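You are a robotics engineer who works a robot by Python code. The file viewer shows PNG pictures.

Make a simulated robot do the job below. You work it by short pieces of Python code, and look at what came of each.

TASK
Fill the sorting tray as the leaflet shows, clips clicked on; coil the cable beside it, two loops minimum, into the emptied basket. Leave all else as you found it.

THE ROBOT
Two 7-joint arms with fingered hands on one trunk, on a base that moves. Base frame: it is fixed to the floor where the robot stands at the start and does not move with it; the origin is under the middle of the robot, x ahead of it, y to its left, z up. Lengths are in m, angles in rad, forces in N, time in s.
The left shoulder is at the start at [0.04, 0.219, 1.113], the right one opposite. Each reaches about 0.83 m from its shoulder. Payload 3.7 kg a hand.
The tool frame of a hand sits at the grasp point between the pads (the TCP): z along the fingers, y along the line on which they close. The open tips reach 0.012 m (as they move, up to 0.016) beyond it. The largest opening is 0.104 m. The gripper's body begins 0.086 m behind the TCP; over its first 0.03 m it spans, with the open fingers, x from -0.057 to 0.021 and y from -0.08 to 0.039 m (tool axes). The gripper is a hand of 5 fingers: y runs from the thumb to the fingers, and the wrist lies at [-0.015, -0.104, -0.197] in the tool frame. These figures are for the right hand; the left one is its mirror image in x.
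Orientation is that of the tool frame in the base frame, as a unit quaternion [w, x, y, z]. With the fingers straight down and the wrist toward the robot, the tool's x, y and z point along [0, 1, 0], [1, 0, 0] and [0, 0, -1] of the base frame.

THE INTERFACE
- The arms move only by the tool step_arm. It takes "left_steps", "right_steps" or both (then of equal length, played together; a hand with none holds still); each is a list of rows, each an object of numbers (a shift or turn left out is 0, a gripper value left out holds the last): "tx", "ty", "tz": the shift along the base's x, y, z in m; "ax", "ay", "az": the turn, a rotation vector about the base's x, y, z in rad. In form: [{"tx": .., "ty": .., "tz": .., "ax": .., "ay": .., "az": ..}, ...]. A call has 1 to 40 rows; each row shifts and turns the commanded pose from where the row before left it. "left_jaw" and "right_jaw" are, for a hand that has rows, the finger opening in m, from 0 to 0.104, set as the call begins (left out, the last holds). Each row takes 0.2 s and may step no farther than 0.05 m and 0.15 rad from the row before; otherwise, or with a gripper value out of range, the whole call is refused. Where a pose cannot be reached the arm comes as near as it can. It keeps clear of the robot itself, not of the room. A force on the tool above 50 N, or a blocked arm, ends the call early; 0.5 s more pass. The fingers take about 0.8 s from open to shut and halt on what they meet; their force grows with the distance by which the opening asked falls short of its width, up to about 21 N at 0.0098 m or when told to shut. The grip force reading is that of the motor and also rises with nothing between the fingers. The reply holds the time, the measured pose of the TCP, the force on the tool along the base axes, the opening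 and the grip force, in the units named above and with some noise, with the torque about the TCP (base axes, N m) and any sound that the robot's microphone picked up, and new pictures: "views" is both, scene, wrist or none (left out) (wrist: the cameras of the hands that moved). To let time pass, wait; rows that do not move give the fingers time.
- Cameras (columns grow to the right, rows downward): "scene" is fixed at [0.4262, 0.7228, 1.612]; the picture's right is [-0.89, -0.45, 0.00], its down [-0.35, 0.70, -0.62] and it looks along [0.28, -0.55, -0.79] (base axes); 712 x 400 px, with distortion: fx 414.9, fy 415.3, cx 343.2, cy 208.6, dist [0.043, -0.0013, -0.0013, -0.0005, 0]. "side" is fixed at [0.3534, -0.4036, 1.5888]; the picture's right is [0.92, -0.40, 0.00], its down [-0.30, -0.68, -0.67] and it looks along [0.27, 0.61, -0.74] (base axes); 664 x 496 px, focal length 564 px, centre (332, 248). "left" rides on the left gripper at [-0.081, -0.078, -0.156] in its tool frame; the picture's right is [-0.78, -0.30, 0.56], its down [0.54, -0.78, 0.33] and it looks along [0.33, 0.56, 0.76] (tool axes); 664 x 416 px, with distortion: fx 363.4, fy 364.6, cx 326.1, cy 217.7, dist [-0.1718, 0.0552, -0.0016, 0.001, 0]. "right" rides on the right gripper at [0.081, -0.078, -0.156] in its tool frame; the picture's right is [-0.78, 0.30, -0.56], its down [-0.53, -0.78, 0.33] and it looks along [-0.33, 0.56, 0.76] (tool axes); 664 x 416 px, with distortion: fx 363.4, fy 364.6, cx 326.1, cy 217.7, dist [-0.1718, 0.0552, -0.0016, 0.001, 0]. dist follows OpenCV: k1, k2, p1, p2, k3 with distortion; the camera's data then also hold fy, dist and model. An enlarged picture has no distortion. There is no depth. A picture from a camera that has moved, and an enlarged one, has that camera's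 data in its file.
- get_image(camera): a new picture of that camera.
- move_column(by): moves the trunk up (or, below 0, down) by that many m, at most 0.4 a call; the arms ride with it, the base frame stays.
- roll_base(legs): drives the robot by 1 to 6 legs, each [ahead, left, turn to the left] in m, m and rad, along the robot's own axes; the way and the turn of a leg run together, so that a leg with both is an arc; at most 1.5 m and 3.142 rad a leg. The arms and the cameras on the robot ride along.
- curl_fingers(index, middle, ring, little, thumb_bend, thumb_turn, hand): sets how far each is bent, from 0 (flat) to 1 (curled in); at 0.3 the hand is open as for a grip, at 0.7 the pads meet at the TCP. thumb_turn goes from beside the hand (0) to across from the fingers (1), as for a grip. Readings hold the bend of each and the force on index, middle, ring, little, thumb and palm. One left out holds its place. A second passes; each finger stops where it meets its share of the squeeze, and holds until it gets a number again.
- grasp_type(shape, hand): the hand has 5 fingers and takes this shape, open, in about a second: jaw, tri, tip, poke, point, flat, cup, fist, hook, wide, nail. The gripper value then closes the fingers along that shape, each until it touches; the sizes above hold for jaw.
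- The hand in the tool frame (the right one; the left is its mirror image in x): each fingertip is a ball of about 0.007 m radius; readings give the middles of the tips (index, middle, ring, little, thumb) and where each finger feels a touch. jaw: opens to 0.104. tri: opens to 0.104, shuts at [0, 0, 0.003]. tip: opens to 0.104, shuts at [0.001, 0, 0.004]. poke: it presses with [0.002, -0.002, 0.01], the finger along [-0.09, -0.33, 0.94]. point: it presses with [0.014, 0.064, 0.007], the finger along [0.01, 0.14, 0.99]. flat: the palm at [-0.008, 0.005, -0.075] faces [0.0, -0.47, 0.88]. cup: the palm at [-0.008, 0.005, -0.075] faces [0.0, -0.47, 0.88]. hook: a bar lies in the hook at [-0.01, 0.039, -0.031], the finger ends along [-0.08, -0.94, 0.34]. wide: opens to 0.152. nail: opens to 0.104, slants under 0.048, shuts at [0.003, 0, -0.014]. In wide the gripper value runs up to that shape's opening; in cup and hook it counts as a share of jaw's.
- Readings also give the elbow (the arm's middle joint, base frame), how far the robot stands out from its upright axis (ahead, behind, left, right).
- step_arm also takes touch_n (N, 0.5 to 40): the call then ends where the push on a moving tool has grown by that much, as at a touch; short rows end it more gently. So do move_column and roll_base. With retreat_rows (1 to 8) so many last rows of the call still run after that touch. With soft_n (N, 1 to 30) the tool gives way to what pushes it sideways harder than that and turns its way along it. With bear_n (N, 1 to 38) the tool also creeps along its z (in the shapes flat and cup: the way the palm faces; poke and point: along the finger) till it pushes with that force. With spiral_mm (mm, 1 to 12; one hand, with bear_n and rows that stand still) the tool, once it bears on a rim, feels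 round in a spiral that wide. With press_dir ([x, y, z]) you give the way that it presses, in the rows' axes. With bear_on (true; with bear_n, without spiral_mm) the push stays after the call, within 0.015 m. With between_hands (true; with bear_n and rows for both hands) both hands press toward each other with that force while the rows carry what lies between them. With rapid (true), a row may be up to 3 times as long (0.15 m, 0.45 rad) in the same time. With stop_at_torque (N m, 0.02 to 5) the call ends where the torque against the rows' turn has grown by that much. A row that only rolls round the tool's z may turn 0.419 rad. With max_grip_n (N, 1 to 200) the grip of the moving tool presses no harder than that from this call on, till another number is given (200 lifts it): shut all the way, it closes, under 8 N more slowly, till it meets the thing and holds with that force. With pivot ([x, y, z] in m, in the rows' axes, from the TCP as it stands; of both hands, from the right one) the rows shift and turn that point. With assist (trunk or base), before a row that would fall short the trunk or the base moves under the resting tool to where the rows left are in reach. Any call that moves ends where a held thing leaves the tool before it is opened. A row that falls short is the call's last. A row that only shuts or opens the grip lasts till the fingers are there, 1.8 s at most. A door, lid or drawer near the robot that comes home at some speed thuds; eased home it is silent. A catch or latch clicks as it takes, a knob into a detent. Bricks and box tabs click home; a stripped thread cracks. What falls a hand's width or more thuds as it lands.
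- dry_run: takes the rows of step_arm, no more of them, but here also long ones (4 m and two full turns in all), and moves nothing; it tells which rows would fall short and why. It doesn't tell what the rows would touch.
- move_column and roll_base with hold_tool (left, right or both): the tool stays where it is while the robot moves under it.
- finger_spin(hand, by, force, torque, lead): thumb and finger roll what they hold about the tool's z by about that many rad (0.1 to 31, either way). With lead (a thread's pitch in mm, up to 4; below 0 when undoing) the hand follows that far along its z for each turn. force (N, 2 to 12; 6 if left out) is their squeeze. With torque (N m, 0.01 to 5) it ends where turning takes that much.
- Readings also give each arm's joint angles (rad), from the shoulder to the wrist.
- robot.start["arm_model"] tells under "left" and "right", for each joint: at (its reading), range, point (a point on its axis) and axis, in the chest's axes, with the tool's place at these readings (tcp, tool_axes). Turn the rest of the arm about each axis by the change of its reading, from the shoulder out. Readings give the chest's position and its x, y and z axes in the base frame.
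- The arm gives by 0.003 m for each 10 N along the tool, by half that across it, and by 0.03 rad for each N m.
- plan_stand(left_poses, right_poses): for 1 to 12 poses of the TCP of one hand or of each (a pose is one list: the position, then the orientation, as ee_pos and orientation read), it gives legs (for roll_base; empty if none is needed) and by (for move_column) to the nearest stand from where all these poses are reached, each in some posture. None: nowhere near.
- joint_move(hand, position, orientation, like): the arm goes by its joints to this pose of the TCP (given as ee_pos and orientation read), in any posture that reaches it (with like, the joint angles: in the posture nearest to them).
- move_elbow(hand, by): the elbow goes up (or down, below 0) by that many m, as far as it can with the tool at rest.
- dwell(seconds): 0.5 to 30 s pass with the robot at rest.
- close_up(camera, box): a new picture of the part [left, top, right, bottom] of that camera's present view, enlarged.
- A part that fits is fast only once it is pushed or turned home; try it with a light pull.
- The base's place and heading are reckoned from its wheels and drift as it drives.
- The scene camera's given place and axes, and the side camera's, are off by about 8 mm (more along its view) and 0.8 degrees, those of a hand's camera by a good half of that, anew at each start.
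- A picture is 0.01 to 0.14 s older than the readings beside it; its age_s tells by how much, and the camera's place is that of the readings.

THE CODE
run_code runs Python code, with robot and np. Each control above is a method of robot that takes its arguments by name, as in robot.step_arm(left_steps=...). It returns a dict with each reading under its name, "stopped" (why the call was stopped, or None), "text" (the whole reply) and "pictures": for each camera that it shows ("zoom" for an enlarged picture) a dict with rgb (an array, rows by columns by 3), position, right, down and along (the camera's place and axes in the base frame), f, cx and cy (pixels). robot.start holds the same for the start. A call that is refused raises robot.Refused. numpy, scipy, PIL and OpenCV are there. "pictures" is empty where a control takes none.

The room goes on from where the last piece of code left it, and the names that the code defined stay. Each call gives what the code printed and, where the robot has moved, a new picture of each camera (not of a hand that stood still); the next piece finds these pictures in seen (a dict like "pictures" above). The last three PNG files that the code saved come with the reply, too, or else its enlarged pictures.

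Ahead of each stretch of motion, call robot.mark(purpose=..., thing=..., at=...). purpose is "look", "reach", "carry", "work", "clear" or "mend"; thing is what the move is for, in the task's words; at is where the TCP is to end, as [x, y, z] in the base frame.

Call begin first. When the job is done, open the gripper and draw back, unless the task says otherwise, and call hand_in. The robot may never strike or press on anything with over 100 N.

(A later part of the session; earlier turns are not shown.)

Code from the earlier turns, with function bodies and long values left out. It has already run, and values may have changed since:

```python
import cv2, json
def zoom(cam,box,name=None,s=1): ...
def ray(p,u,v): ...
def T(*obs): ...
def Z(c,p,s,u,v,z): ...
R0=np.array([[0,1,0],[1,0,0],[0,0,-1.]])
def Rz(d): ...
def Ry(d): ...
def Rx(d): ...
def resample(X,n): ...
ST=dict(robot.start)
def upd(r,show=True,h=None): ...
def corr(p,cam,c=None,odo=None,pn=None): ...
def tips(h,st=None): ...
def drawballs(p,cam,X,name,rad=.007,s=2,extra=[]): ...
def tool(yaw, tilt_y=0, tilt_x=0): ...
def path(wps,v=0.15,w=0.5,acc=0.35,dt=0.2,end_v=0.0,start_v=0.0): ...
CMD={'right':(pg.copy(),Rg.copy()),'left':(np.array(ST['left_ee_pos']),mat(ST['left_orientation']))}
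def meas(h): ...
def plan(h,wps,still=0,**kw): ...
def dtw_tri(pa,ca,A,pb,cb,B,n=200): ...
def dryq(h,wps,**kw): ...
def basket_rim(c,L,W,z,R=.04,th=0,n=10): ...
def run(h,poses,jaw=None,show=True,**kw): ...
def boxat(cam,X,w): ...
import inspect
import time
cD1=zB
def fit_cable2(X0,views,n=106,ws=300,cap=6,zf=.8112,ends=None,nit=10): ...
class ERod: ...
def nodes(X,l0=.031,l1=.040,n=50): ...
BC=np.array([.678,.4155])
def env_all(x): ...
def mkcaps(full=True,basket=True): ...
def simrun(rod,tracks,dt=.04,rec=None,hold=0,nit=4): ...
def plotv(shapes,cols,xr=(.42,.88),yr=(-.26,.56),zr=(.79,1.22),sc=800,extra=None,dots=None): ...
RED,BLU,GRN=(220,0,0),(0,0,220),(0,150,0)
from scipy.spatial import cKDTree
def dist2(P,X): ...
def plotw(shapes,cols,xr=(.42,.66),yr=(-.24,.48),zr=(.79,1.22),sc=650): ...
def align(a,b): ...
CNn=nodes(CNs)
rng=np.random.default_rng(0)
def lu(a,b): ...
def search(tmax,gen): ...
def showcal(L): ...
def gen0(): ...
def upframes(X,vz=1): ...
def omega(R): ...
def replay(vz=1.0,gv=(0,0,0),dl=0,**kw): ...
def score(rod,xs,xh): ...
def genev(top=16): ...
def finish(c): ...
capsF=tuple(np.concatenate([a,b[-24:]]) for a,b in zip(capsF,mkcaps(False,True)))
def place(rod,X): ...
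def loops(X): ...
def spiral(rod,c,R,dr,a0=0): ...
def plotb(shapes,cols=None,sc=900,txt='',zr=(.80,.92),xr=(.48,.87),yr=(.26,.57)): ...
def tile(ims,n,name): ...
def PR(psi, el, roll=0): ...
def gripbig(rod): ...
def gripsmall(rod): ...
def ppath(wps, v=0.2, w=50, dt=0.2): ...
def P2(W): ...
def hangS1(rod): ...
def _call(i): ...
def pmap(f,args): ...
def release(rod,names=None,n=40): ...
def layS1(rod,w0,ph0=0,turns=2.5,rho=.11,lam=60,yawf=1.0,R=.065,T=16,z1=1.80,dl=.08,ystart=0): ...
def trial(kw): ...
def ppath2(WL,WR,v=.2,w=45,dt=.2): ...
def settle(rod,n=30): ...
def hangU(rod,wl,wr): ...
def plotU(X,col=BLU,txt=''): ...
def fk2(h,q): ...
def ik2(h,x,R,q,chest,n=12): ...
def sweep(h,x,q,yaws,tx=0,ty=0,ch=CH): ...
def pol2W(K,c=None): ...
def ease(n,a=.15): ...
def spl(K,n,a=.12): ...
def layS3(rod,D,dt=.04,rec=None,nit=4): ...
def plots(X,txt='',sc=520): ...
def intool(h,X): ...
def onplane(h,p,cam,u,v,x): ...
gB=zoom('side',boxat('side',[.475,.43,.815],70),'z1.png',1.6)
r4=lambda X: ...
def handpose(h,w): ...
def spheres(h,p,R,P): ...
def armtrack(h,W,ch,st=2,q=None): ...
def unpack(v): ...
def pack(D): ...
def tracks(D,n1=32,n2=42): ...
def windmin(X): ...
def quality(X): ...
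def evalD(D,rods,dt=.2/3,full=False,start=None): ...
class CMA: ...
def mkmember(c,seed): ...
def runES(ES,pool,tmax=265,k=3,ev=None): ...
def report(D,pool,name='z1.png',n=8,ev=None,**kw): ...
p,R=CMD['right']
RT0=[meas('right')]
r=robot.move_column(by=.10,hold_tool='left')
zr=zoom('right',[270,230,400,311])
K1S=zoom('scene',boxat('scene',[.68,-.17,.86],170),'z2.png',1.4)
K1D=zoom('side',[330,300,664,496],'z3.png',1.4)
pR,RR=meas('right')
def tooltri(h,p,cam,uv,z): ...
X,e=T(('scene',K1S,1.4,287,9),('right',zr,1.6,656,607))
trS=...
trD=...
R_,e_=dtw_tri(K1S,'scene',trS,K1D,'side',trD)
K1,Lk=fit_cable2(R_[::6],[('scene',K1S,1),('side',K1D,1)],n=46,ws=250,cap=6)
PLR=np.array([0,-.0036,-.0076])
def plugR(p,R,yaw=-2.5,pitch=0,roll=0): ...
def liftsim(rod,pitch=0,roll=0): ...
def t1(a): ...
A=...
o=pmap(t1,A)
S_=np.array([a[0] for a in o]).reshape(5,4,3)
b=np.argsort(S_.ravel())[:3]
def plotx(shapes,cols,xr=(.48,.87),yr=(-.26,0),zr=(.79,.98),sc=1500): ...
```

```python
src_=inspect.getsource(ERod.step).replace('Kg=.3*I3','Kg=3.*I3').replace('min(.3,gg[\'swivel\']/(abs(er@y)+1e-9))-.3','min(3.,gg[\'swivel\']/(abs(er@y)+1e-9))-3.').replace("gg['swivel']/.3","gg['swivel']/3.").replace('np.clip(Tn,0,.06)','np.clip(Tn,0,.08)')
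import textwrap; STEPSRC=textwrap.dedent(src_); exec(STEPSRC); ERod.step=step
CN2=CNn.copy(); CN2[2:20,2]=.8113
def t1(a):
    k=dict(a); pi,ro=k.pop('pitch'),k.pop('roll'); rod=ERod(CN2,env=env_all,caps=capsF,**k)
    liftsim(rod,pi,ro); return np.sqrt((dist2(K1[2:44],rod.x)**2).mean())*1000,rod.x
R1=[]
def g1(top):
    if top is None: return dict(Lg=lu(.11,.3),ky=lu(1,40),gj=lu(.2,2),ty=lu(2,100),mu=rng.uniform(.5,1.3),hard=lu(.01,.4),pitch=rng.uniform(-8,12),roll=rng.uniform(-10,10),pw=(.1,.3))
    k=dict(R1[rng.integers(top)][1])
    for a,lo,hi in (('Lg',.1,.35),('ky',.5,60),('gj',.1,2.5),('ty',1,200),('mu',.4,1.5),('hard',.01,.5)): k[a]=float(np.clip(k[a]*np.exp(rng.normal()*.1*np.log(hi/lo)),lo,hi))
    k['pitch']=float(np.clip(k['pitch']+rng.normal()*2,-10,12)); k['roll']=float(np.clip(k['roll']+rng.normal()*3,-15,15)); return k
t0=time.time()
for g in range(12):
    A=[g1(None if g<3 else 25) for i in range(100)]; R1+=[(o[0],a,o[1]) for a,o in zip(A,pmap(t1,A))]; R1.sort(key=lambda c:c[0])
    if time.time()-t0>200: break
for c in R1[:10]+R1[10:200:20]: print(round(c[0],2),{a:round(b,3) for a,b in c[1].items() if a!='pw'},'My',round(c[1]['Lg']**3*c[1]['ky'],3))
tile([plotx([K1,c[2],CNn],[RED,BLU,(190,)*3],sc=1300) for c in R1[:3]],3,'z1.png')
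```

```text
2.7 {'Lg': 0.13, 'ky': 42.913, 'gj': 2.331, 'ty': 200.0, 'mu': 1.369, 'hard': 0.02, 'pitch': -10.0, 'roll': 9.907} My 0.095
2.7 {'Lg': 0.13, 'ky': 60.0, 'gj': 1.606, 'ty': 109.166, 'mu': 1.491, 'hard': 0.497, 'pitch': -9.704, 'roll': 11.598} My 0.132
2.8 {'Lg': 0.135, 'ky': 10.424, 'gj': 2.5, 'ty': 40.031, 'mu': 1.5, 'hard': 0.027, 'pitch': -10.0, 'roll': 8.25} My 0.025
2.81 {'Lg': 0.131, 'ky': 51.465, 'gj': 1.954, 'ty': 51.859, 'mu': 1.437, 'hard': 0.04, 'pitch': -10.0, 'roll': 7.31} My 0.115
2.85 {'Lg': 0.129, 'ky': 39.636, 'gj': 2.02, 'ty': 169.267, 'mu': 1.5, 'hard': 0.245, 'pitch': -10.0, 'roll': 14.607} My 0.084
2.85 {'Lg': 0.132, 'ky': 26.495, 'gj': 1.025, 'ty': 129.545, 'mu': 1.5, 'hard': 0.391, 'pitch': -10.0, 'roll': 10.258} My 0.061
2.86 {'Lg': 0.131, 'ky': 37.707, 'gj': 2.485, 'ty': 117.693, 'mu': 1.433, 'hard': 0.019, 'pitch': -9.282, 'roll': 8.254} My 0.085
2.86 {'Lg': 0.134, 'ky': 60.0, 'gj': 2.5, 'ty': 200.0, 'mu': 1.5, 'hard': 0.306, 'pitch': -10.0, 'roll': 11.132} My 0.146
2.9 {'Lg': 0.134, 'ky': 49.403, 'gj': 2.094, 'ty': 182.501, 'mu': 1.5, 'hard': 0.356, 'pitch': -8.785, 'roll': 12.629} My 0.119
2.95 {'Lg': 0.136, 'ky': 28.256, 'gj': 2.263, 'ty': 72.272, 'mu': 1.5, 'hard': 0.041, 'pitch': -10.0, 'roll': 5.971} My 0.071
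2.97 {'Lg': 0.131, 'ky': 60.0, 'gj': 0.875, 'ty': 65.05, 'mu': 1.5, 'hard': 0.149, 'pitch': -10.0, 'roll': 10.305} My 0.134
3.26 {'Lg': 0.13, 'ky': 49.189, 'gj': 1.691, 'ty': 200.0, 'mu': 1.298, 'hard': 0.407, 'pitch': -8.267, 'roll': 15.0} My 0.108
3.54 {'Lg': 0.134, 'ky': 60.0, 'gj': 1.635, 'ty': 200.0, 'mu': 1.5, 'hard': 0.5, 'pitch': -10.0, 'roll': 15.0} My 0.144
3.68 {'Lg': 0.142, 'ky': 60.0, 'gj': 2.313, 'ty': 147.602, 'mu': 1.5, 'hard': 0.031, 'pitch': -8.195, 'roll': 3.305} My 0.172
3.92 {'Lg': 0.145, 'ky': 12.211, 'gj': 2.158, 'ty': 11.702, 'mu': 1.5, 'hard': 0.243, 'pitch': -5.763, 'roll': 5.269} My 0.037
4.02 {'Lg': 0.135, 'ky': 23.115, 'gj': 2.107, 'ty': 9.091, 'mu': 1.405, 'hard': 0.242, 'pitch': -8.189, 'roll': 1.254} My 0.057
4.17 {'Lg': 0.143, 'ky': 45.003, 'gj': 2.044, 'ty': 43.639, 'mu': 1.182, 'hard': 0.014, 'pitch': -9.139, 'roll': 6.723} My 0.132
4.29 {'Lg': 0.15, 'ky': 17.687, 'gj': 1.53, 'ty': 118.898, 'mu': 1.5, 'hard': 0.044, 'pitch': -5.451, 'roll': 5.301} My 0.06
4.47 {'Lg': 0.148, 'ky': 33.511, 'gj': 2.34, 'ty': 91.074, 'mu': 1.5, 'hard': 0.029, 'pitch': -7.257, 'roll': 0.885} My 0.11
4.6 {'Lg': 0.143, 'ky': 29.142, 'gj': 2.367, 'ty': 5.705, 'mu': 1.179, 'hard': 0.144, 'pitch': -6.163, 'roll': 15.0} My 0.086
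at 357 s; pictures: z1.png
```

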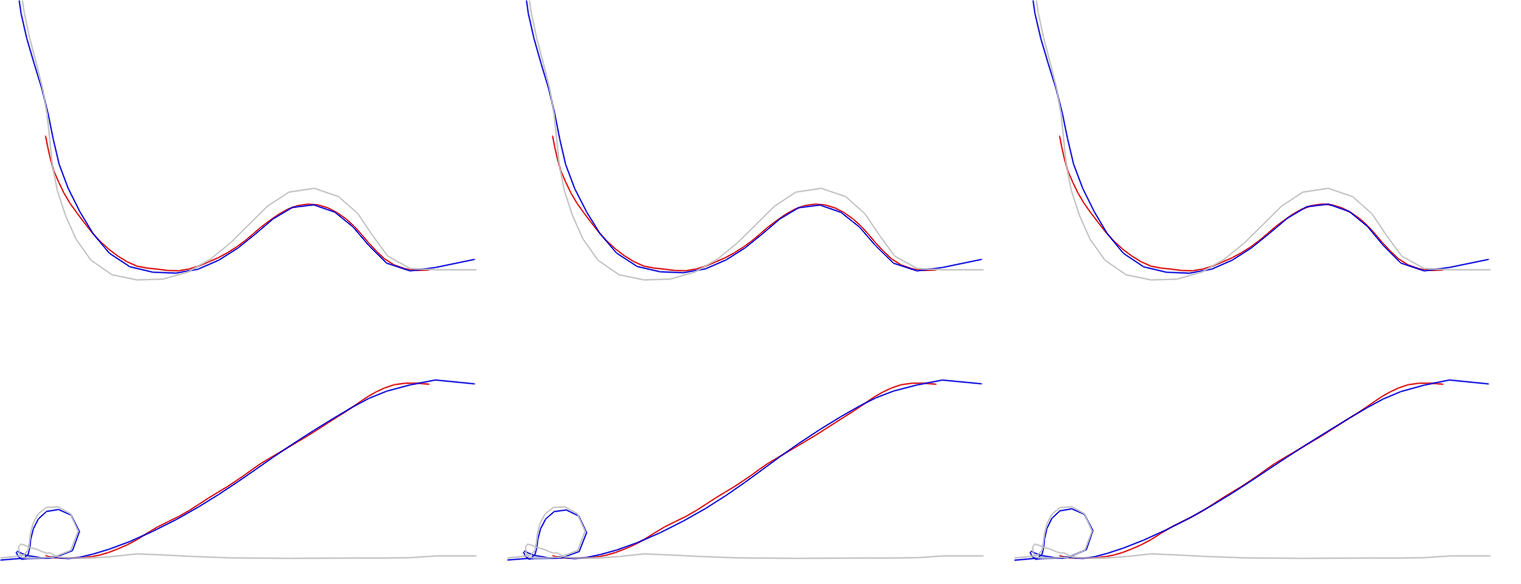

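```python
def t1(a):
    k=dict(a); pi,ro,f0=k.pop('pitch'),k.pop('roll'),k.pop('f0',1); rod=ERod(CN2,env=env_all,caps=capsF,**k); rod.K[0]/=f0
    liftsim(rod,pi,ro); return np.sqrt((dist2(K1[1:45],rod.x)**2).mean())*1000,rod.x
R1=[]
def g1(top):
    if top is None: return dict(Lg=lu(.08,.16),ky=lu(3,60),gj=lu(.3,2),ty=lu(5,100),mu=lu(1,4),hard=lu(.01,.4),pitch=rng.uniform(-8,4),roll=rng.uniform(-10,10),f0=lu(.05,1),pw=(.1,.3))
    k=dict(R1[rng.integers(top)][1])
    for a,lo,hi in (('Lg',.06,.25),('ky',.5,60),('gj',.1,2.5),('ty',1,200),('mu',.6,6),('hard',.01,.5),('f0',.03,1)): k[a]=float(np.clip(k[a]*np.exp(rng.normal()*.08*np.log(hi/lo)),lo,hi))
    k['pitch']=float(np.clip(k['pitch']+rng.normal()*2,-10,12)); k['roll']=float(np.clip(k['roll']+rng.normal()*3,-15,15)); return k
t0=time.time()
for g in range(16):
    A=[g1(None if g<3 else 25) for i in range(100)]; R1+=[(o[0],a,o[1]) for a,o in zip(A,pmap(t1,A))]; R1.sort(key=lambda c:c[0])
    if time.time()-t0>220: break
for c in R1[:8]+R1[10:400:30]: print(round(c[0],2),{a:round(b,3) for a,b in c[1].items() if a!='pw'},'My',round(c[1]['Lg']**3*c[1]['ky'],3))
tile([plotx([K1,c[2],CNn],[RED,BLU,(190,)*3],sc=1300) for c in R1[:3]],3,'z1.png')
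```

```text
2.08 {'Lg': 0.149, 'ky': 22.19, 'gj': 0.338, 'ty': 4.455, 'mu': 4.36, 'hard': 0.488, 'pitch': -9.175, 'roll': 10.263, 'f0': 1.0} My 0.073
2.12 {'Lg': 0.15, 'ky': 25.156, 'gj': 0.291, 'ty': 10.966, 'mu': 5.308, 'hard': 0.426, 'pitch': -8.63, 'roll': 1.12, 'f0': 0.788} My 0.085
2.3 {'Lg': 0.142, 'ky': 29.169, 'gj': 0.374, 'ty': 8.896, 'mu': 3.307, 'hard': 0.017, 'pitch': -9.894, 'roll': -2.201, 'f0': 0.446} My 0.083
2.31 {'Lg': 0.147, 'ky': 41.726, 'gj': 0.304, 'ty': 7.593, 'mu': 3.538, 'hard': 0.016, 'pitch': -10.0, 'roll': -0.574, 'f0': 0.749} My 0.134
2.33 {'Lg': 0.136, 'ky': 19.265, 'gj': 0.631, 'ty': 15.674, 'mu': 3.571, 'hard': 0.353, 'pitch': -9.348, 'roll': 5.741, 'f0': 0.698} My 0.048
2.34 {'Lg': 0.144, 'ky': 19.965, 'gj': 0.334, 'ty': 7.184, 'mu': 4.686, 'hard': 0.5, 'pitch': -10.0, 'roll': 4.619, 'f0': 0.688} My 0.06
2.35 {'Lg': 0.146, 'ky': 17.245, 'gj': 0.407, 'ty': 7.101, 'mu': 4.905, 'hard': 0.303, 'pitch': -7.026, 'roll': 0.05, 'f0': 0.481} My 0.054
2.35 {'Lg': 0.138, 'ky': 30.527, 'gj': 0.508, 'ty': 11.018, 'mu': 3.643, 'hard': 0.46, 'pitch': -8.458, 'roll': 2.859, 'f0': 0.558} My 0.08
2.39 {'Lg': 0.142, 'ky': 24.577, 'gj': 0.774, 'ty': 11.519, 'mu': 3.234, 'hard': 0.168, 'pitch': -7.94, 'roll': 8.568, 'f0': 0.958} My 0.07
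2.57 {'Lg': 0.154, 'ky': 60.0, 'gj': 0.328, 'ty': 5.369, 'mu': 5.505, 'hard': 0.385, 'pitch': -7.776, 'roll': -0.983, 'f0': 0.575} My 0.221
2.65 {'Lg': 0.139, 'ky': 38.266, 'gj': 0.371, 'ty': 6.144, 'mu': 3.791, 'hard': 0.409, 'pitch': -8.447, 'roll': 0.365, 'f0': 0.549} My 0.102
2.71 {'Lg': 0.136, 'ky': 44.8, 'gj': 0.715, 'ty': 20.665, 'mu': 3.533, 'hard': 0.026, 'pitch': -5.73, 'roll': -0.031, 'f0': 0.187} My 0.114
2.77 {'Lg': 0.134, 'ky': 60.0, 'gj': 0.916, 'ty': 16.879, 'mu': 2.887, 'hard': 0.341, 'pitch': -10.0, 'roll': 3.204, 'f0': 0.458} My 0.146
2.83 {'Lg': 0.14, 'ky': 6.896, 'gj': 0.429, 'ty': 3.948, 'mu': 3.296, 'hard': 0.401, 'pitch': -3.338, 'roll': 7.27, 'f0': 0.349} My 0.019
2.9 {'Lg': 0.129, 'ky': 31.639, 'gj': 0.631, 'ty': 16.435, 'mu': 2.756, 'hard': 0.158, 'pitch': -7.116, 'roll': -2.353, 'f0': 0.132} My 0.067
2.98 {'Lg': 0.137, 'ky': 48.778, 'gj': 0.234, 'ty': 4.272, 'mu': 4.909, 'hard': 0.5, 'pitch': -9.774, 'roll': 15.0, 'f0': 0.617} My 0.127
3.03 {'Lg': 0.135, 'ky': 60.0, 'gj': 0.359, 'ty': 8.712, 'mu': 2.521, 'hard': 0.216, 'pitch': -8.584, 'roll': 10.829, 'f0': 0.789} My 0.147
3.08 {'Lg': 0.146, 'ky': 15.452, 'gj': 0.449, 'ty': 3.197, 'mu': 3.277, 'hard': 0.287, 'pitch': -6.266, 'roll': 4.903, 'f0': 0.485} My 0.048
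3.14 {'Lg': 0.137, 'ky': 33.168, 'gj': 1.165, 'ty': 12.542, 'mu': 2.574, 'hard': 0.021, 'pitch': -6.972, 'roll': -1.887, 'f0': 0.22} My 0.084
3.21 {'Lg': 0.13, 'ky': 27.707, 'gj': 0.396, 'ty': 13.882, 'mu': 4.434, 'hard': 0.454, 'pitch': -10.0, 'roll': 4.626, 'f0': 0.668} My 0.061
3.28 {'Lg': 0.143, 'ky': 43.97, 'gj': 0.734, 'ty': 20.128, 'mu': 3.164, 'hard': 0.226, 'pitch': -6.182, 'roll': 4.342, 'f0': 0.288} My 0.128
at 357 s; pictures: z1.png
```

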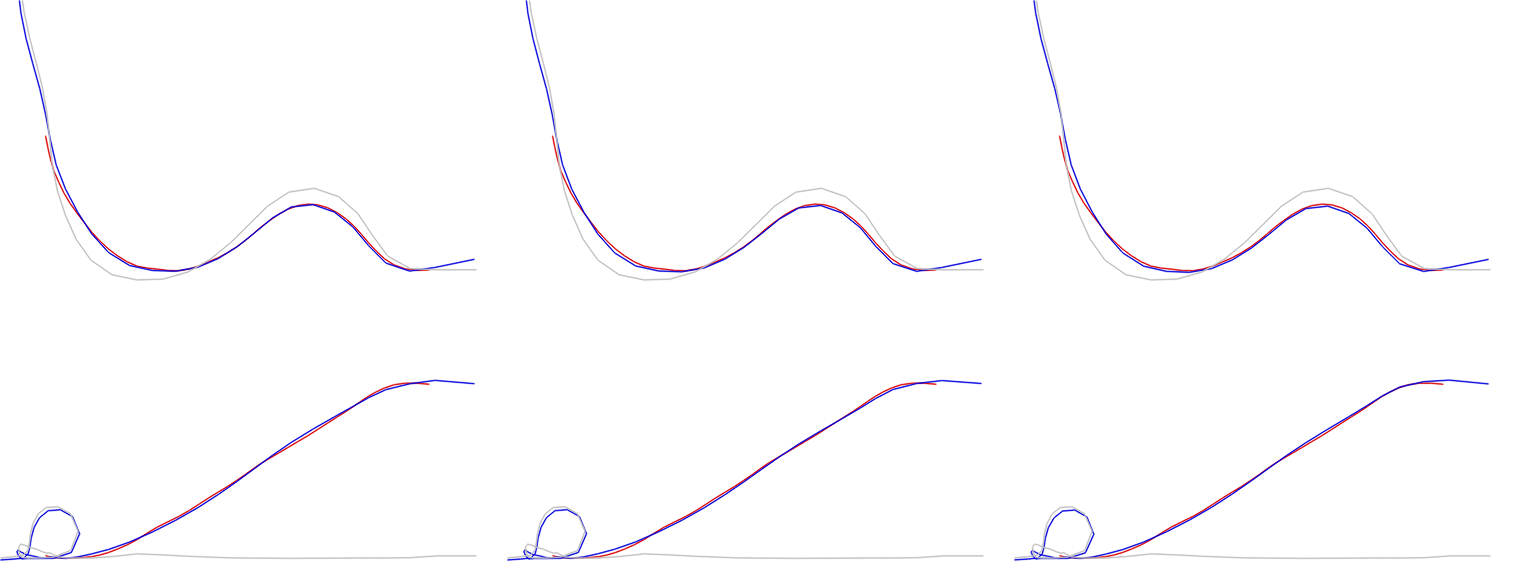

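```python
def bytip(tip,R,y=.030): return np.array(tip)-R@np.array([-.0005,y,.004])
YB=.4365; RA=tool(3,0,-28); RB=tool(3,0,-14)
pre=bytip([.4835,YB,.882],RA); low=bytip([.493,YB,.8195],RA); fin=np.array([.457,YB,.811])-RB@np.array([0,0,.0035])
w1=[([.505,.395,.905],tool(-14,0,-18)),(pre,RA)]
print(pre,low,fin); print(dryq('left',w1+[(bytip([.485,YB,.845],RA),RA),(low,RA),(fin,RB),(fin+[0,0,.09],tool(3,0,-10))]))
```

```text
[0.4551 0.4355 0.8714] [0.4646 0.4355 0.8089] [0.4562 0.4365 0.8144]
left hand would fall short: row 5, 6, 7, 8, 18 (row 5: joint 4 at its end (1 is at the shoulder); short by 0.007 m and 0.035 rad; the last pose is in reach with the trunk moved by -0.35 m; with assist the robot looks for a place from which the rows are in reach)
at 357 s; pictures: scene, side
```

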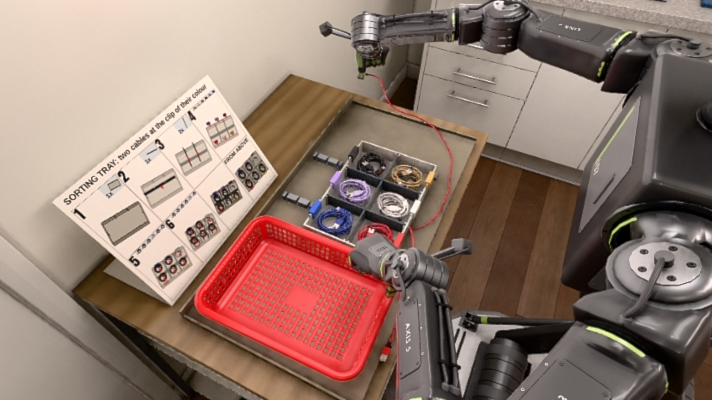

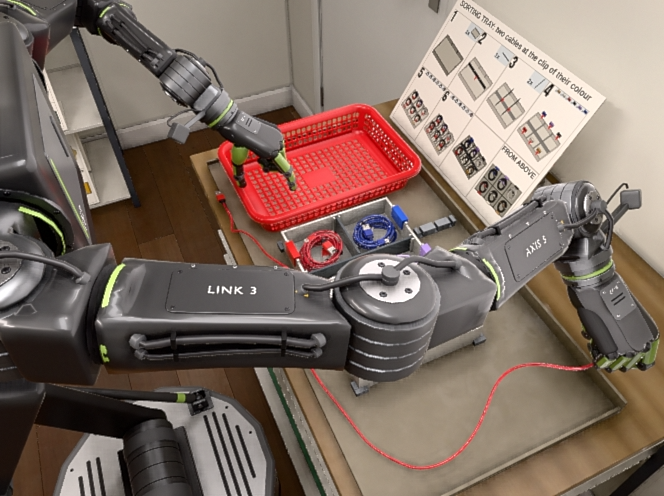

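```python
CH=np.array(ST['chest position']); SHL=CH+[.038,.218,0]
def wd(p,R): return np.linalg.norm(p+R@[.015,-.104,-.197]-SHL)
def tl2(yaw,tx,lean): return Rz(yaw)@R0@Rx(tx)@Ry(lean)
print((tl2(0,0,20)@[0,0,-1.]).round(2))
for l_up,l_dn in ((-20,-12),(-30,-15),(-25,-20)):
    RA=tl2(3,-28,l_dn); RB=tl2(3,-14,l_dn); RU=tl2(3,-28,l_up); RM=tl2(3,-28,(l_up+l_dn)/2)
    pre=bytip([.4835,YB,.882],RU); low=bytip([.493,YB,.8195],RA); fin=np.array([.457,YB,.811])-RB@np.array([0,0,.0035])
    w1=[([.51,.405,.90],tl2(-18,-16,l_up*.6)),(pre,RU),(bytip([.485,YB,.845],RM),RM),(low,RA),(fin,RB),(fin+[-.002,0,.03],tl2(3,-12,l_dn-6)),(fin+[.0,0,.07],tl2(0,-5,-30)),([.49,.42,.95],tl2(-8,10,-33)),([.53,.40,1.05],tl2(-15,12,-33))]
    print(l_up,l_dn,[round(wd(np.array(p),R),3) for p,R in w1]); print(dryq('left',w1))
```

```text
[ 0.   -0.34  0.94]
-20 -12 [np.float64(0.263), np.float64(0.269), np.float64(0.292), np.float64(0.308), np.float64(0.276), np.float64(0.261), np.float64(0.27), np.float64(0.29), np.float64(0.322)]
every row is in reach
-30 -15 [np.float64(0.28), np.float64(0.298), np.float64(0.308), np.float64(0.314), np.float64(0.282), np.float64(0.269), np.float64(0.271), np.float64(0.29), np.float64(0.322)]
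every row is in reach
-25 -20 [np.float64(0.271), np.float64(0.283), np.float64(0.308), np.float64(0.326), np.float64(0.294), np.float64(0.284), np.float64(0.271), np.float64(0.29), np.float64(0.322)]
every row is in reach
at 357 s; pictures: scene, side
```

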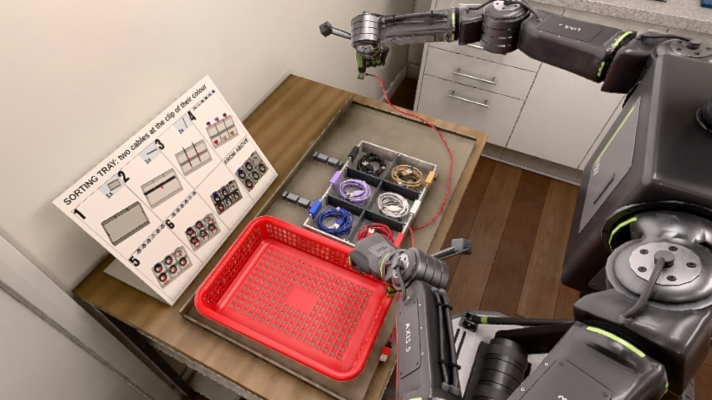

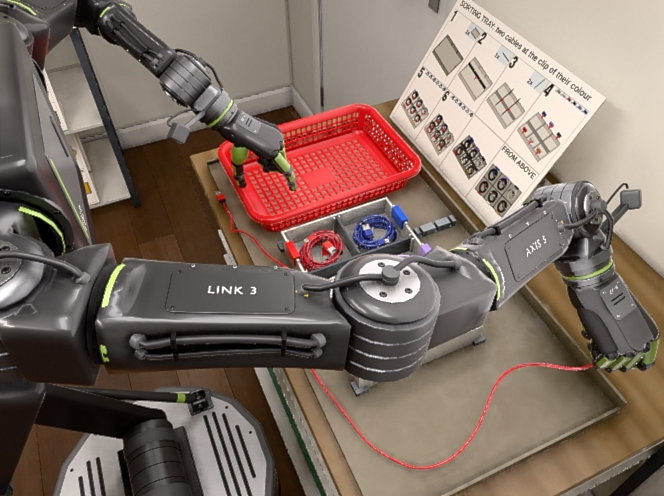

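```python
def lefthand_pts(gap):
    y=gap/2+.007; J=np.array([[-.0005,y,.004],[-.001,np.interp(y,[.0175,.0396],[.0253,.0445]),-.011],[-.003,np.interp(y,[.0175,.0396],[.0327,.0449]),-.035],[-.006,.030,-.076]])
    P=[(a+(b-a)*u) for a,b in zip(J[:-1],J[1:]) for u in np.linspace(0,1,6)]; r=[.007]*3+[.008]*15
    for x,dz in ((.011,0),(.029,-.006),(.046,-.016)):
        for a in ((x,.03,-.032+dz),(x,.03,-.05+dz),(x,.03,-.07+dz),(x,.004,-.034+dz),(x,.017,-.033+dz)): P.append(np.array(a)); r.append(.0085)
    for a in ((0,-y,.003),(0,-y-.008,-.018),(0,-y-.006,-.04)): P.append(np.array(a)); r.append(.0075)
    return np.array(P),np.array(r)
RIMC=resample(basket_rim(BC,.3525,.251,.862,.036,1.3),600)[0]; RT_=cKDTree(RIMC)
def clr(p,R,gap):
    P,r=lefthand_pts(gap); X=p+P@R.T; d=RT_.query(X)[0]-.006-r
    tb=np.hypot(np.maximum(.452-X[:,0],0),np.maximum(X[:,2]-.806,0))-r; mt=np.hypot(np.maximum(.479-X[:,0],0),np.maximum(X[:,2]-.8095,0))-r
    return round(d.min()*1000,1),round(tb.min()*1000,1),round(mt.min()*1000,1)
print(RIMC[np.abs(RIMC[:,1]-.437)<.001].round(4))
RA=tl2(3,-28,-14); RB=tl2(3,-14,-14); RU=tl2(3,-28,-23); RM=tl2(3,-28,-18)
pre=bytip([.4835,YB,.882],RU); low=bytip([.493,YB,.8195],RA); fin=np.array([.457,YB,.811])-RB@np.array([0,0,.0035])
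w1=[([.51,.405,.90],tl2(-18,-16,-15)),(pre,RU)]
P1=plan('left',w1,v=.16); print([clr(p,R,.046)[0] for p,R in P1])
print([clr(p,R,.046) for p,R in path([(pre,RU),(bytip([.4845,YB,.843],RM),RM),(bytip([.491,YB,.828],RA),RA),(low,RA)],v=.05)])
print([clr(p,R,.034) for p,R in path([(low,RA),(fin,RB)],v=.05,w=.3)],clr(fin,RB,.016))
robot.mark(purpose='reach',thing="loose cable's big plug",at=list(map(float,fin)))
r=run('left',P1,jaw=.046); print(r4(tips('left')[[0,4]]))
zr=robot.get_image(camera='left')['pictures']['left']; zl=zoom('left',[230,170,450,308]); drawballs(zl,'left',tips('left')[[0,4]],'z1.png',s=1.6)
zd=zoom('side',boxat('side',[.475,.43,.84],90)); drawballs(zd,'side',tips('left')[[0,4]],'z2.png',s=1.6)
```

```text
[[0.5012 0.4376 0.862 ]
 [0.8538 0.4364 0.862 ]]
[np.float64(29.0), np.float64(28.0), np.float64(25.4), np.float64(21.5), np.float64(18.4), np.float64(18.0), np.float64(21.3), np.float64(27.2), np.float64(20.1), np.float64(13.8), np.float64(13.1), np.float64(13.7)]
[(np.float64(13.7), np.float64(45.6), np.float64(58.9)), (np.float64(9.8), np.float64(40.6), np.float64(55.2)), (np.float64(5.5), np.float64(32.9), np.float64(50.0)), (np.float64(4.7), np.float64(25.6), np.float64(42.2)), (np.float64(4.1), np.float64(19.3), np.float64(33.4)), (np.float64(4.7), np.float64(14.4), np.float64(24.6)), (np.float64(3.9), np.float64(9.2), np.float64(16.6)), (np.float64(3.6), np.float64(6.0), np.float64(8.5)), (np.float64(4.5), np.float64(4.8), np.float64(3.0))]
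[(np.float64(7.7), np.float64(-0.4), np.float64(0.2)), (np.float64(7.2), np.float64(1.4), np.float64(0.2)), (np.float64(6.5), np.float64(3.6), np.float64(0.1)), (np.float64(5.9), np.float64(3.6), np.float64(0.1)), (np.float64(5.4), np.float64(3.5), np.float64(0.0)), (np.float64(5.2), np.float64(3.5), np.float64(-0.0))] (np.float64(8.8), np.float64(1.3), np.float64(1.8))
left t 360.0 pos [0.4559, 0.4377, 0.8714] rpy [-22.9 -28.    2.7] F [-0.7, 0.3, 0.2] M [-0.01, -0.02, -0.01] gap 0.0451 g 0.1 [0.0, 0.0, 0.1, 0.0, 0.1, 0.0] q [ 0.62  1.58 -1.91  2.34 -1.29 -0.9   2.65]
  | left joints allow a turn about the tool's z of: [0.873, -0.524]
   err mm [0.6 0.7 0.4] deg [ 0.11 -0.02 -0.22]
[[0.4841 0.4375 0.882 ]
 [0.43   0.4349 0.8544]]
at 360 s; pictures: scene, left, side, z1.png, z2.png
```

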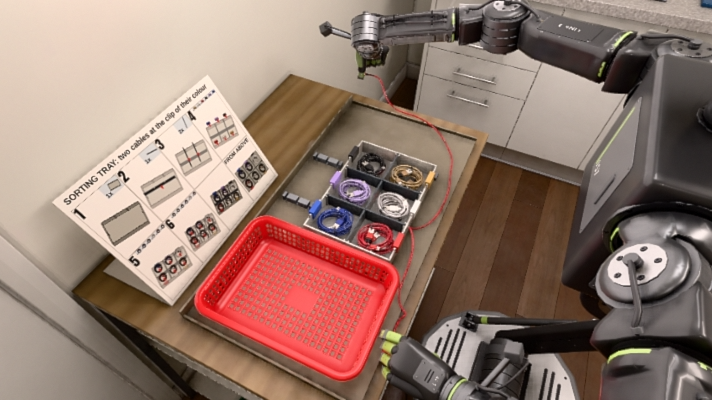

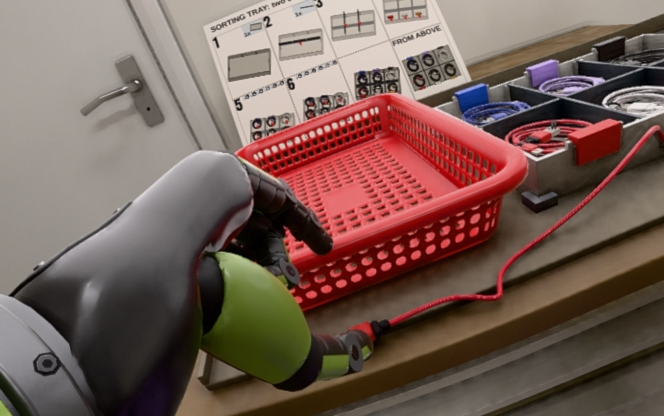

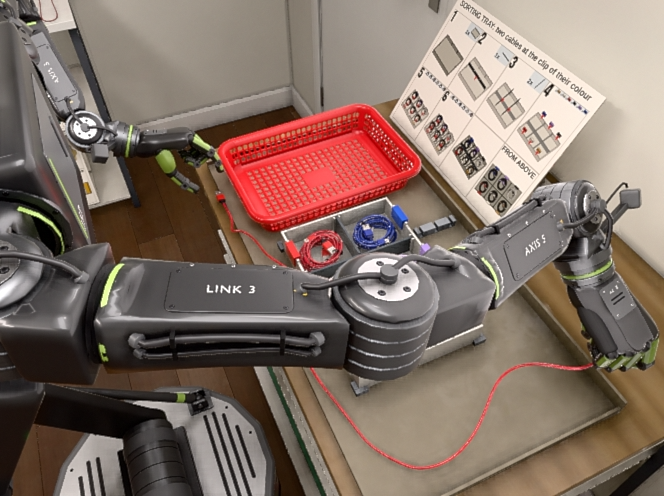

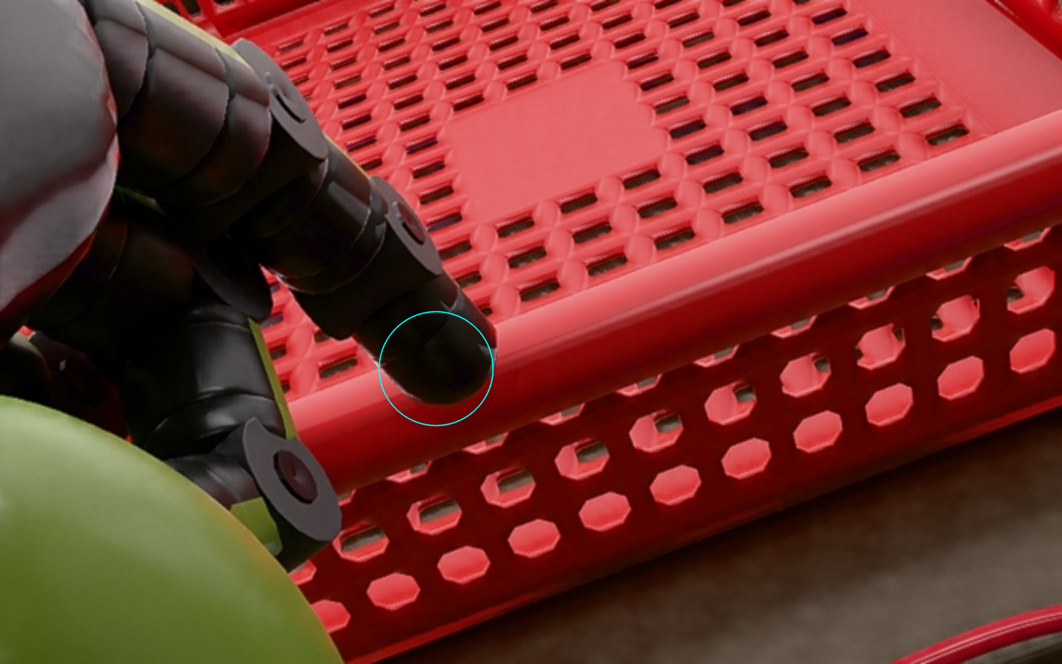

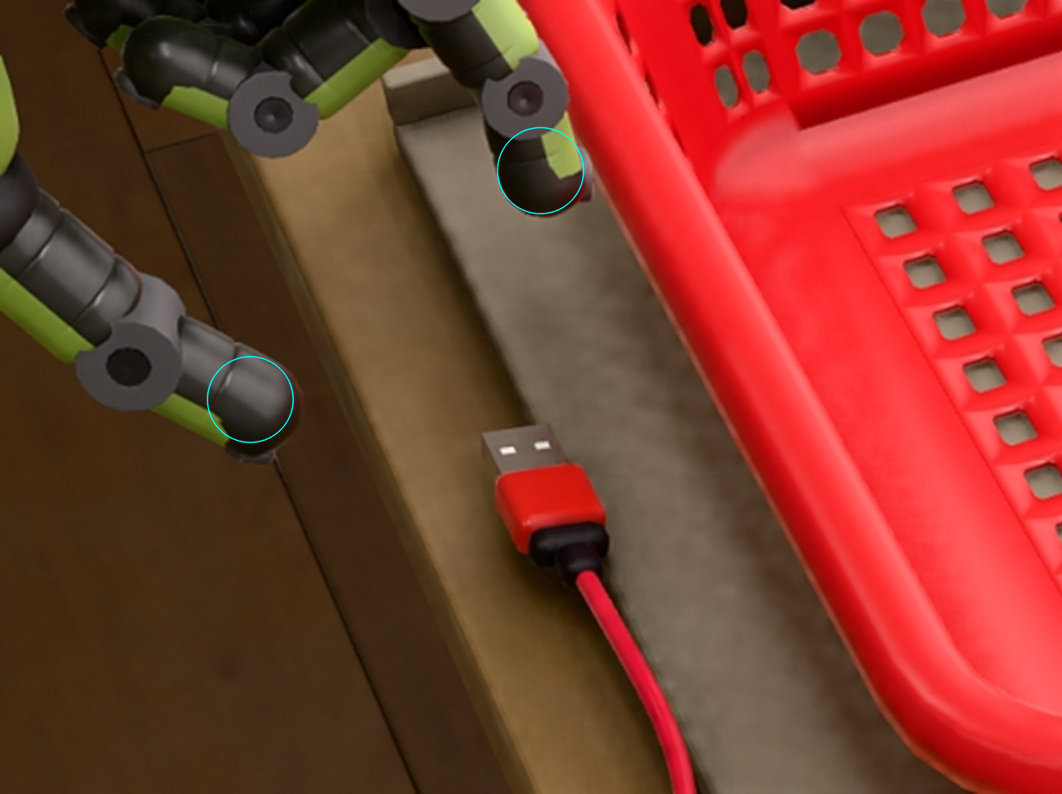

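```python
PLx=zr; zl2=zoom('left',[310,270,490,383],'z1.png',1.6); zd2=zd; zl3=zoom('left',[440,90,664,330],'z2.png',1.6)
```

```text
at 360 s; pictures: z1.png, z2.png
```

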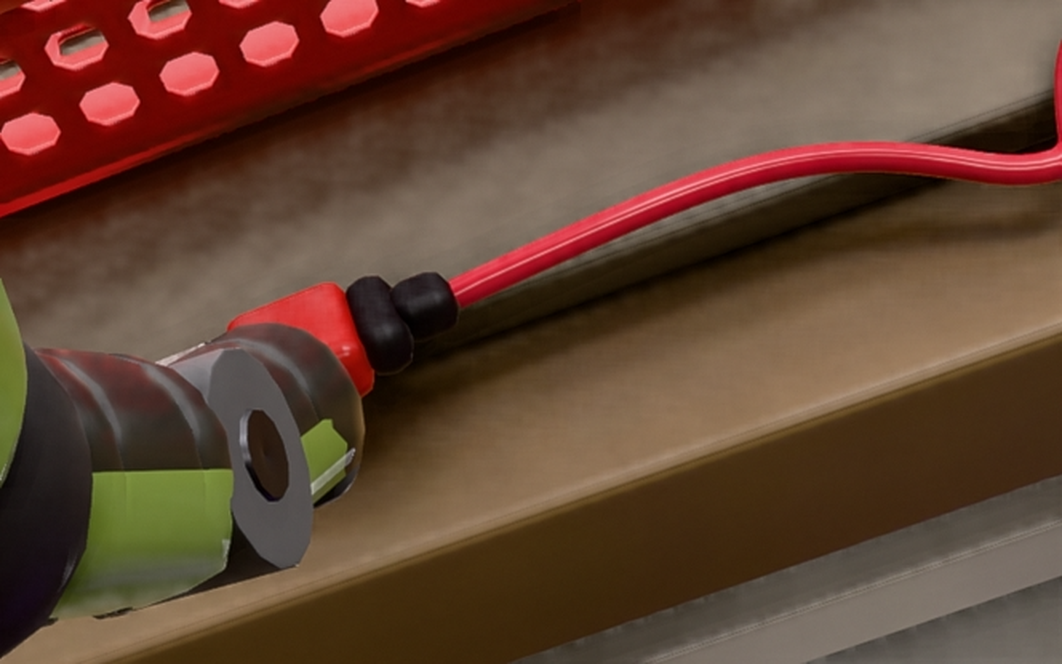

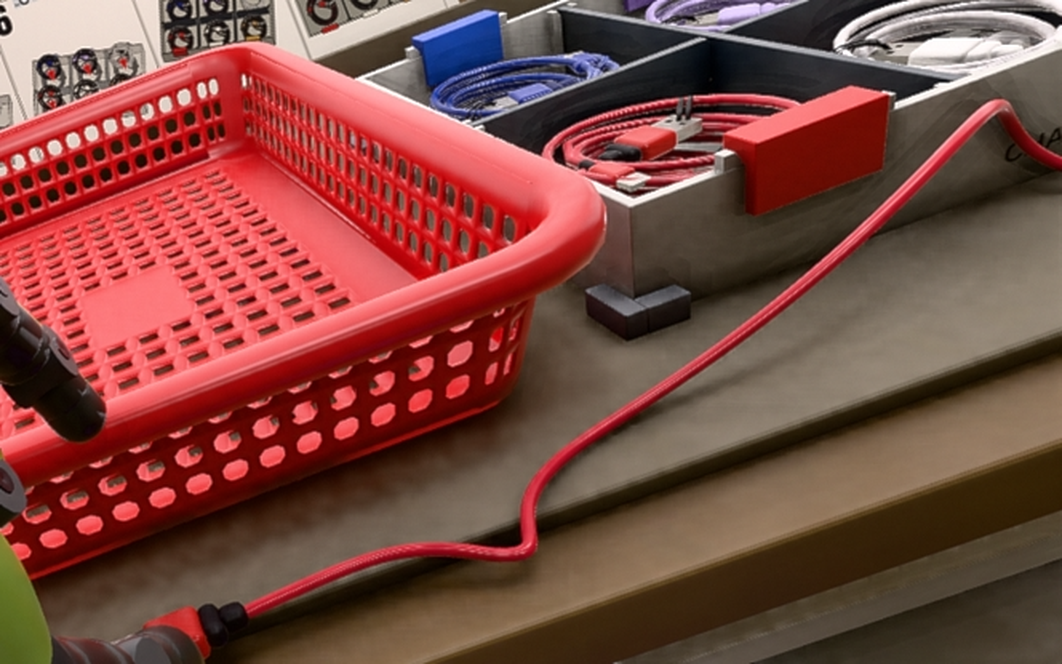

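```python
print('relief end',T(('left',zl2,1.6,455,296),('side',gB,1.6,568,480)))
print('top rear far corner',T(('left',zl2,1.6,333,286),('side',gB,1.6,594,398)))
print('top front far corner',T(('left',zl2,1.6,233,321),('side',gB,1.6,560,339)))
print('kink',T(('left',zl3,1.6,529,549),('side',cD1,1.6,343,301)))
def linex(pl,uv,pd_,a,b):   # ray of the left camera cut with the plane of a line in another picture
    q=corr(pd_,'side'); o,d1=ray(q,a[0]/1.6,a[1]/1.6); _,d2=ray(q,b[0]/1.6,b[1]/1.6); n=np.cross(d1,d2); o2,d=ray(corr(pl,'left'),uv[0]/1.6,uv[1]/1.6); return o2+d*((o-o2)@n)/(d@n)
print('table top edge',r4(linex(zl2,(600,495),gB,(160,0),(528,790))),'front face',r4(linex(zl2,(600,505),gB,(148,0),(515,790))))
print('mat top edge',r4(linex(zl2,(640,233),gB,(500,275),(748,785))))
o_,d_=ray(corr(zl2,'left'),640/1.6,272/1.6); print('mat foot',r4(o_+d_*(.4795-o_[0])/d_[0]))
print('rim lip low',r4(linex(zl,(700,335),gB,(597,0),(900,565))),'rim top on x=.502',[r4(o+d*(.503-o[0])/d[0]) for o,d in [ray(corr(zl,'left'),700/1.6,243/1.6)]])
```

```text
relief end (array([0.4741, 0.4143, 0.8157]), [1.9740793074165646e-05, 1.974079307430068e-05])
top rear far corner (array([0.4817, 0.4279, 0.8159]), [7.752560936877975e-05, 7.752560936882417e-05])
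top front far corner (array([0.481 , 0.4407, 0.8161]), [0.00036186590585726334, 0.00036186590585722105])
kink (array([0.4688, 0.3415, 0.8104]), [0.00013823944789866088, 0.000138239447898787])
table top edge [0.4552 0.4065 0.7986] front face [0.4536 0.407  0.7991]
mat top edge [0.4793 0.3904 0.8102]
mat foot [0.4795 0.3917 0.8037]
rim lip low [0.4962 0.4048 0.8654] rim top on x=.502 [array([0.503 , 0.4006, 0.8748])]
at 360 s; pictures: none, as the robot has not moved
```

```python
for n,a,b in (('oval far',(364,290),(590,430)),('oval near',(393,358),(512,443)),('body rear near top',(352,345),(497,412))): print(n,T(('left',zl2,1.6,*a),('side',gB,1.6,*b)))
c1=zoom('left',[160,340,280,415],'z1.png',1.4); c2=zoom('side',[178,142,238,187],'z2.png',1.4); c3=zoom('side',boxat('side',[.455,.40,.80],36),'z3.png',1.4)
```

```text
oval far (array([0.48  , 0.4242, 0.8146]), [0.0005907749655210186, 0.0005907749655207894])
oval near (array([0.4691, 0.4238, 0.8154]), [0.0005053943249622314, 0.0005053943249620883])
body rear near top (array([0.4689, 0.4274, 0.8188]), [0.00019542760402998553, 0.00019542760402982385])
at 360 s; pictures: z1.png, z2.png, z3.png
```

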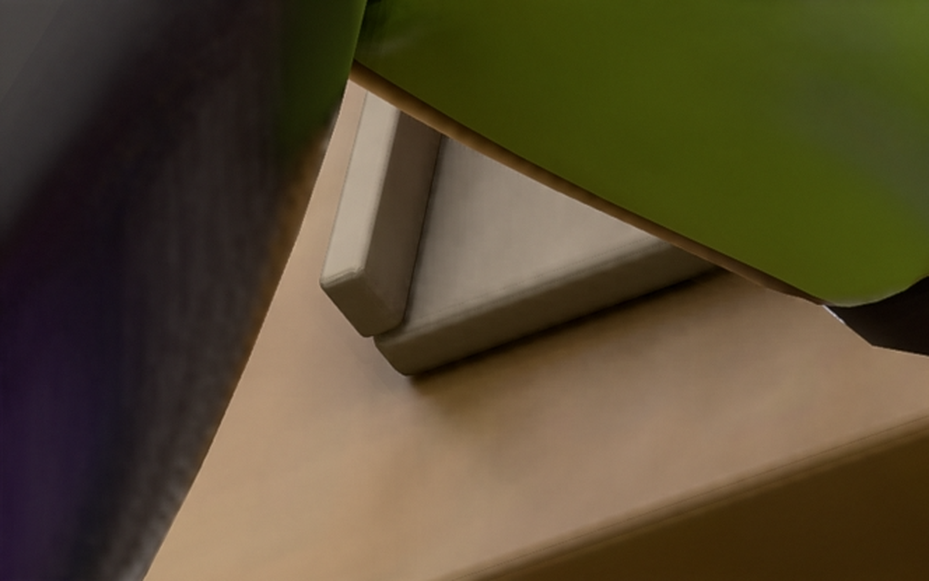

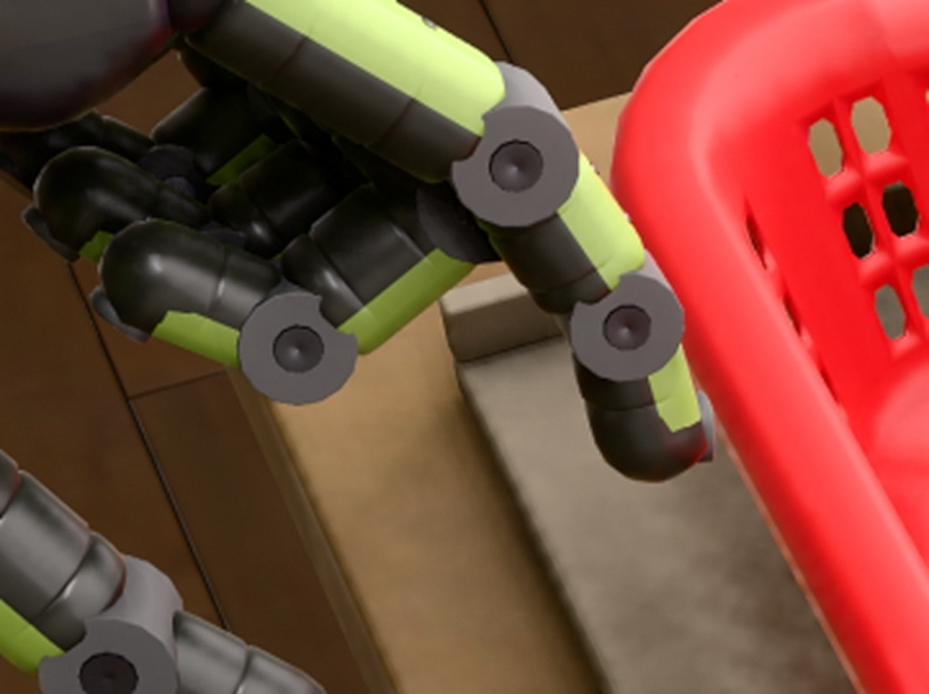

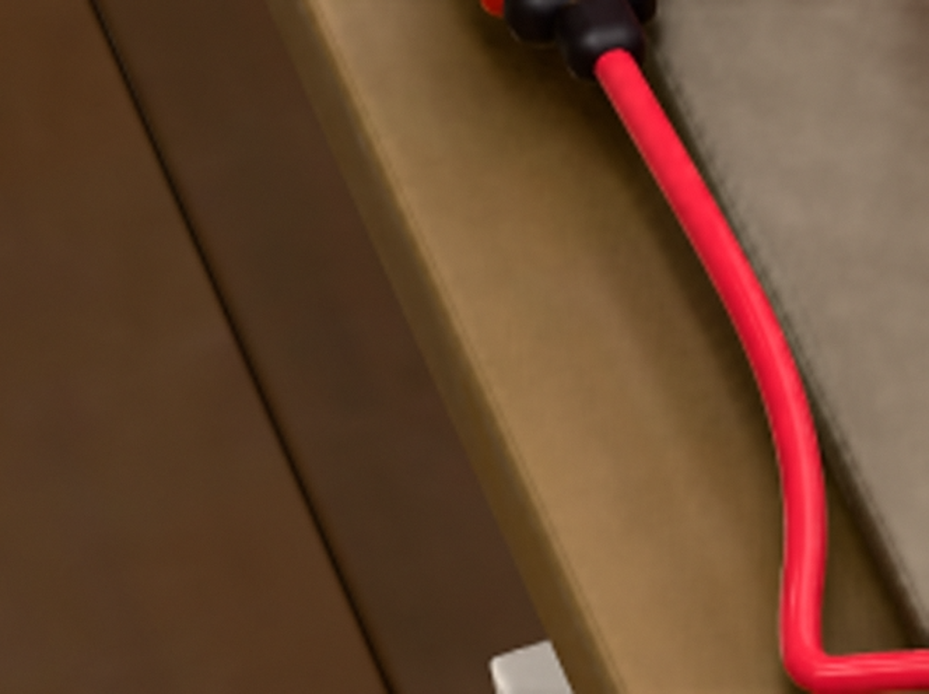

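```python
s_=1.6/1.4
A_,e=T(('left',c1,1.4,402,323),('side',c2,1.4,456,362)); print('wall foot corner',r4(A_),e)
print('wall top corner',T(('left',c1,1.4,359,275),('side',c2,1.4,441,303)))
for uv in ((560,280),(560,324),(410,376)):
    o,d=ray(corr(c1,'left'),uv[0]/1.4,uv[1]/1.4); print(uv,r4(o+d*(A_[0]-o[0])/d[0]))
print('edge',r4(linex(zl2,(600,497),c3,(304*s_,0),(615*s_,690*s_))),r4(linex(c1,(720*s_,492*s_),c3,(304*s_,0),(615*s_,690*s_))))
for z in (.799,.801,.803):
    print(z,'left',r4(Z('left',zl2,1.6,600,497,z)),r4(Z('left',c1,1.4,720,492,z)),'side',r4(Z('side',c3,1.4,450,330,z)),r4(Z('side',c2,1.4,300,480,z)))
```

```text
wall foot corner [0.4776 0.549  0.809 ] [0.000513469531575642, 0.0005134695315756928]
wall top corner (array([0.4772, 0.5492, 0.8186]), [0.00013224566401478092, 0.000132245664014651])
(560, 280) [0.4776 0.5319 0.8081]
(560, 324) [0.4776 0.5349 0.802 ]
(410, 376) [0.4776 0.5523 0.8018]
edge [0.4541 0.4067 0.7997] [0.4524 0.5148 0.8016]
0.799 left [0.4546 0.4066 0.799 ] [0.4544 0.5162 0.799 ] side [0.454  0.4042 0.799 ] [0.4526 0.545  0.799 ]
0.801 left [0.4531 0.4067 0.801 ] [0.4529 0.5152 0.801 ] side [0.4537 0.4022 0.801 ] [0.4523 0.5426 0.801 ]
0.803 left [0.4516 0.4068 0.803 ] [0.4514 0.5141 0.803 ] side [0.4535 0.4001 0.803 ] [0.452  0.5401 0.803 ]
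at 360 s; pictures: none, as the robot has not moved
```

```python
YB=.4345; RB=tl2(3,-22.5,-14); yt=.0165
fin=bytip([.4885,YB,.8215],RB,yt); stop=bytip([.4878,YB,.825],RB,yt); off=np.array([-.0005,-.0007,-.0005])
w2=[(bytip([.4795,YB+.001,.852],tl2(3,-26,-19),yt),tl2(3,-26,-19)),(bytip([.4855,YB,.833],tl2(3,-24,-15.5),yt)+off,tl2(3,-24,-15.5)),(stop+off,RB)]
print(dryq('left',w2+[(fin,RB)])); P2_=plan('left',w2,v=.07,acc=.12,w=.3); print([clr(p,R,.019)[0] for p,R in P2_],[clr(p,R,.046)[0] for p,R in P2_[:4]])
robot.mark(purpose='reach',thing="loose cable's big plug",at=list(map(float,fin)))
r=run('left',P2_,jaw=.019); print(r4(tips('left')[[0,4]]),ST.get('left_touch') if max(ST['left_finger forces'])>.5 else None)
zl=zoom('left',[250,215,420,321]); drawballs(zl,'left',tips('left')[[0,4]],'z1.png',s=1.6)
zd=zoom('side',boxat('side',[.475,.435,.83],70)); drawballs(zd,'side',tips('left')[[0,4]],'z2.png',s=1.6)
```

```text
every row is in reach
[np.float64(19.6), np.float64(18.0), np.float64(14.1), np.float64(8.7), np.float64(3.7), np.float64(1.8), np.float64(0.3), np.float64(-0.5)] [np.float64(13.7), np.float64(11.4), np.float64(5.4), np.float64(-1.9)]
left t 361.7 pos [0.4708, 0.4349, 0.8234] rpy [-14.3 -22.6   3. ] F [-0.4, 0.5, 0.0] M [0.01, -0.01, 0.02] gap 0.0188 g 0.0 [0.1, 1.9, 0.0, 0.0, 0.0, 0.1] q [ 0.63  1.42 -1.88  2.29 -0.95 -0.97  2.34]
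  | left joints allow a turn about the tool's z of: [0.873, -2.094]
   err mm [0.2 0.5 1.7] deg [-0.26 -0.09 -0.08]
[[0.4878 0.4341 0.8268]
 [0.4567 0.4336 0.8143]] [None, [0.0083, 0.0364, -0.0306], None, None, None]
at 362 s; pictures: scene, left, side, z1.png, z2.png
```

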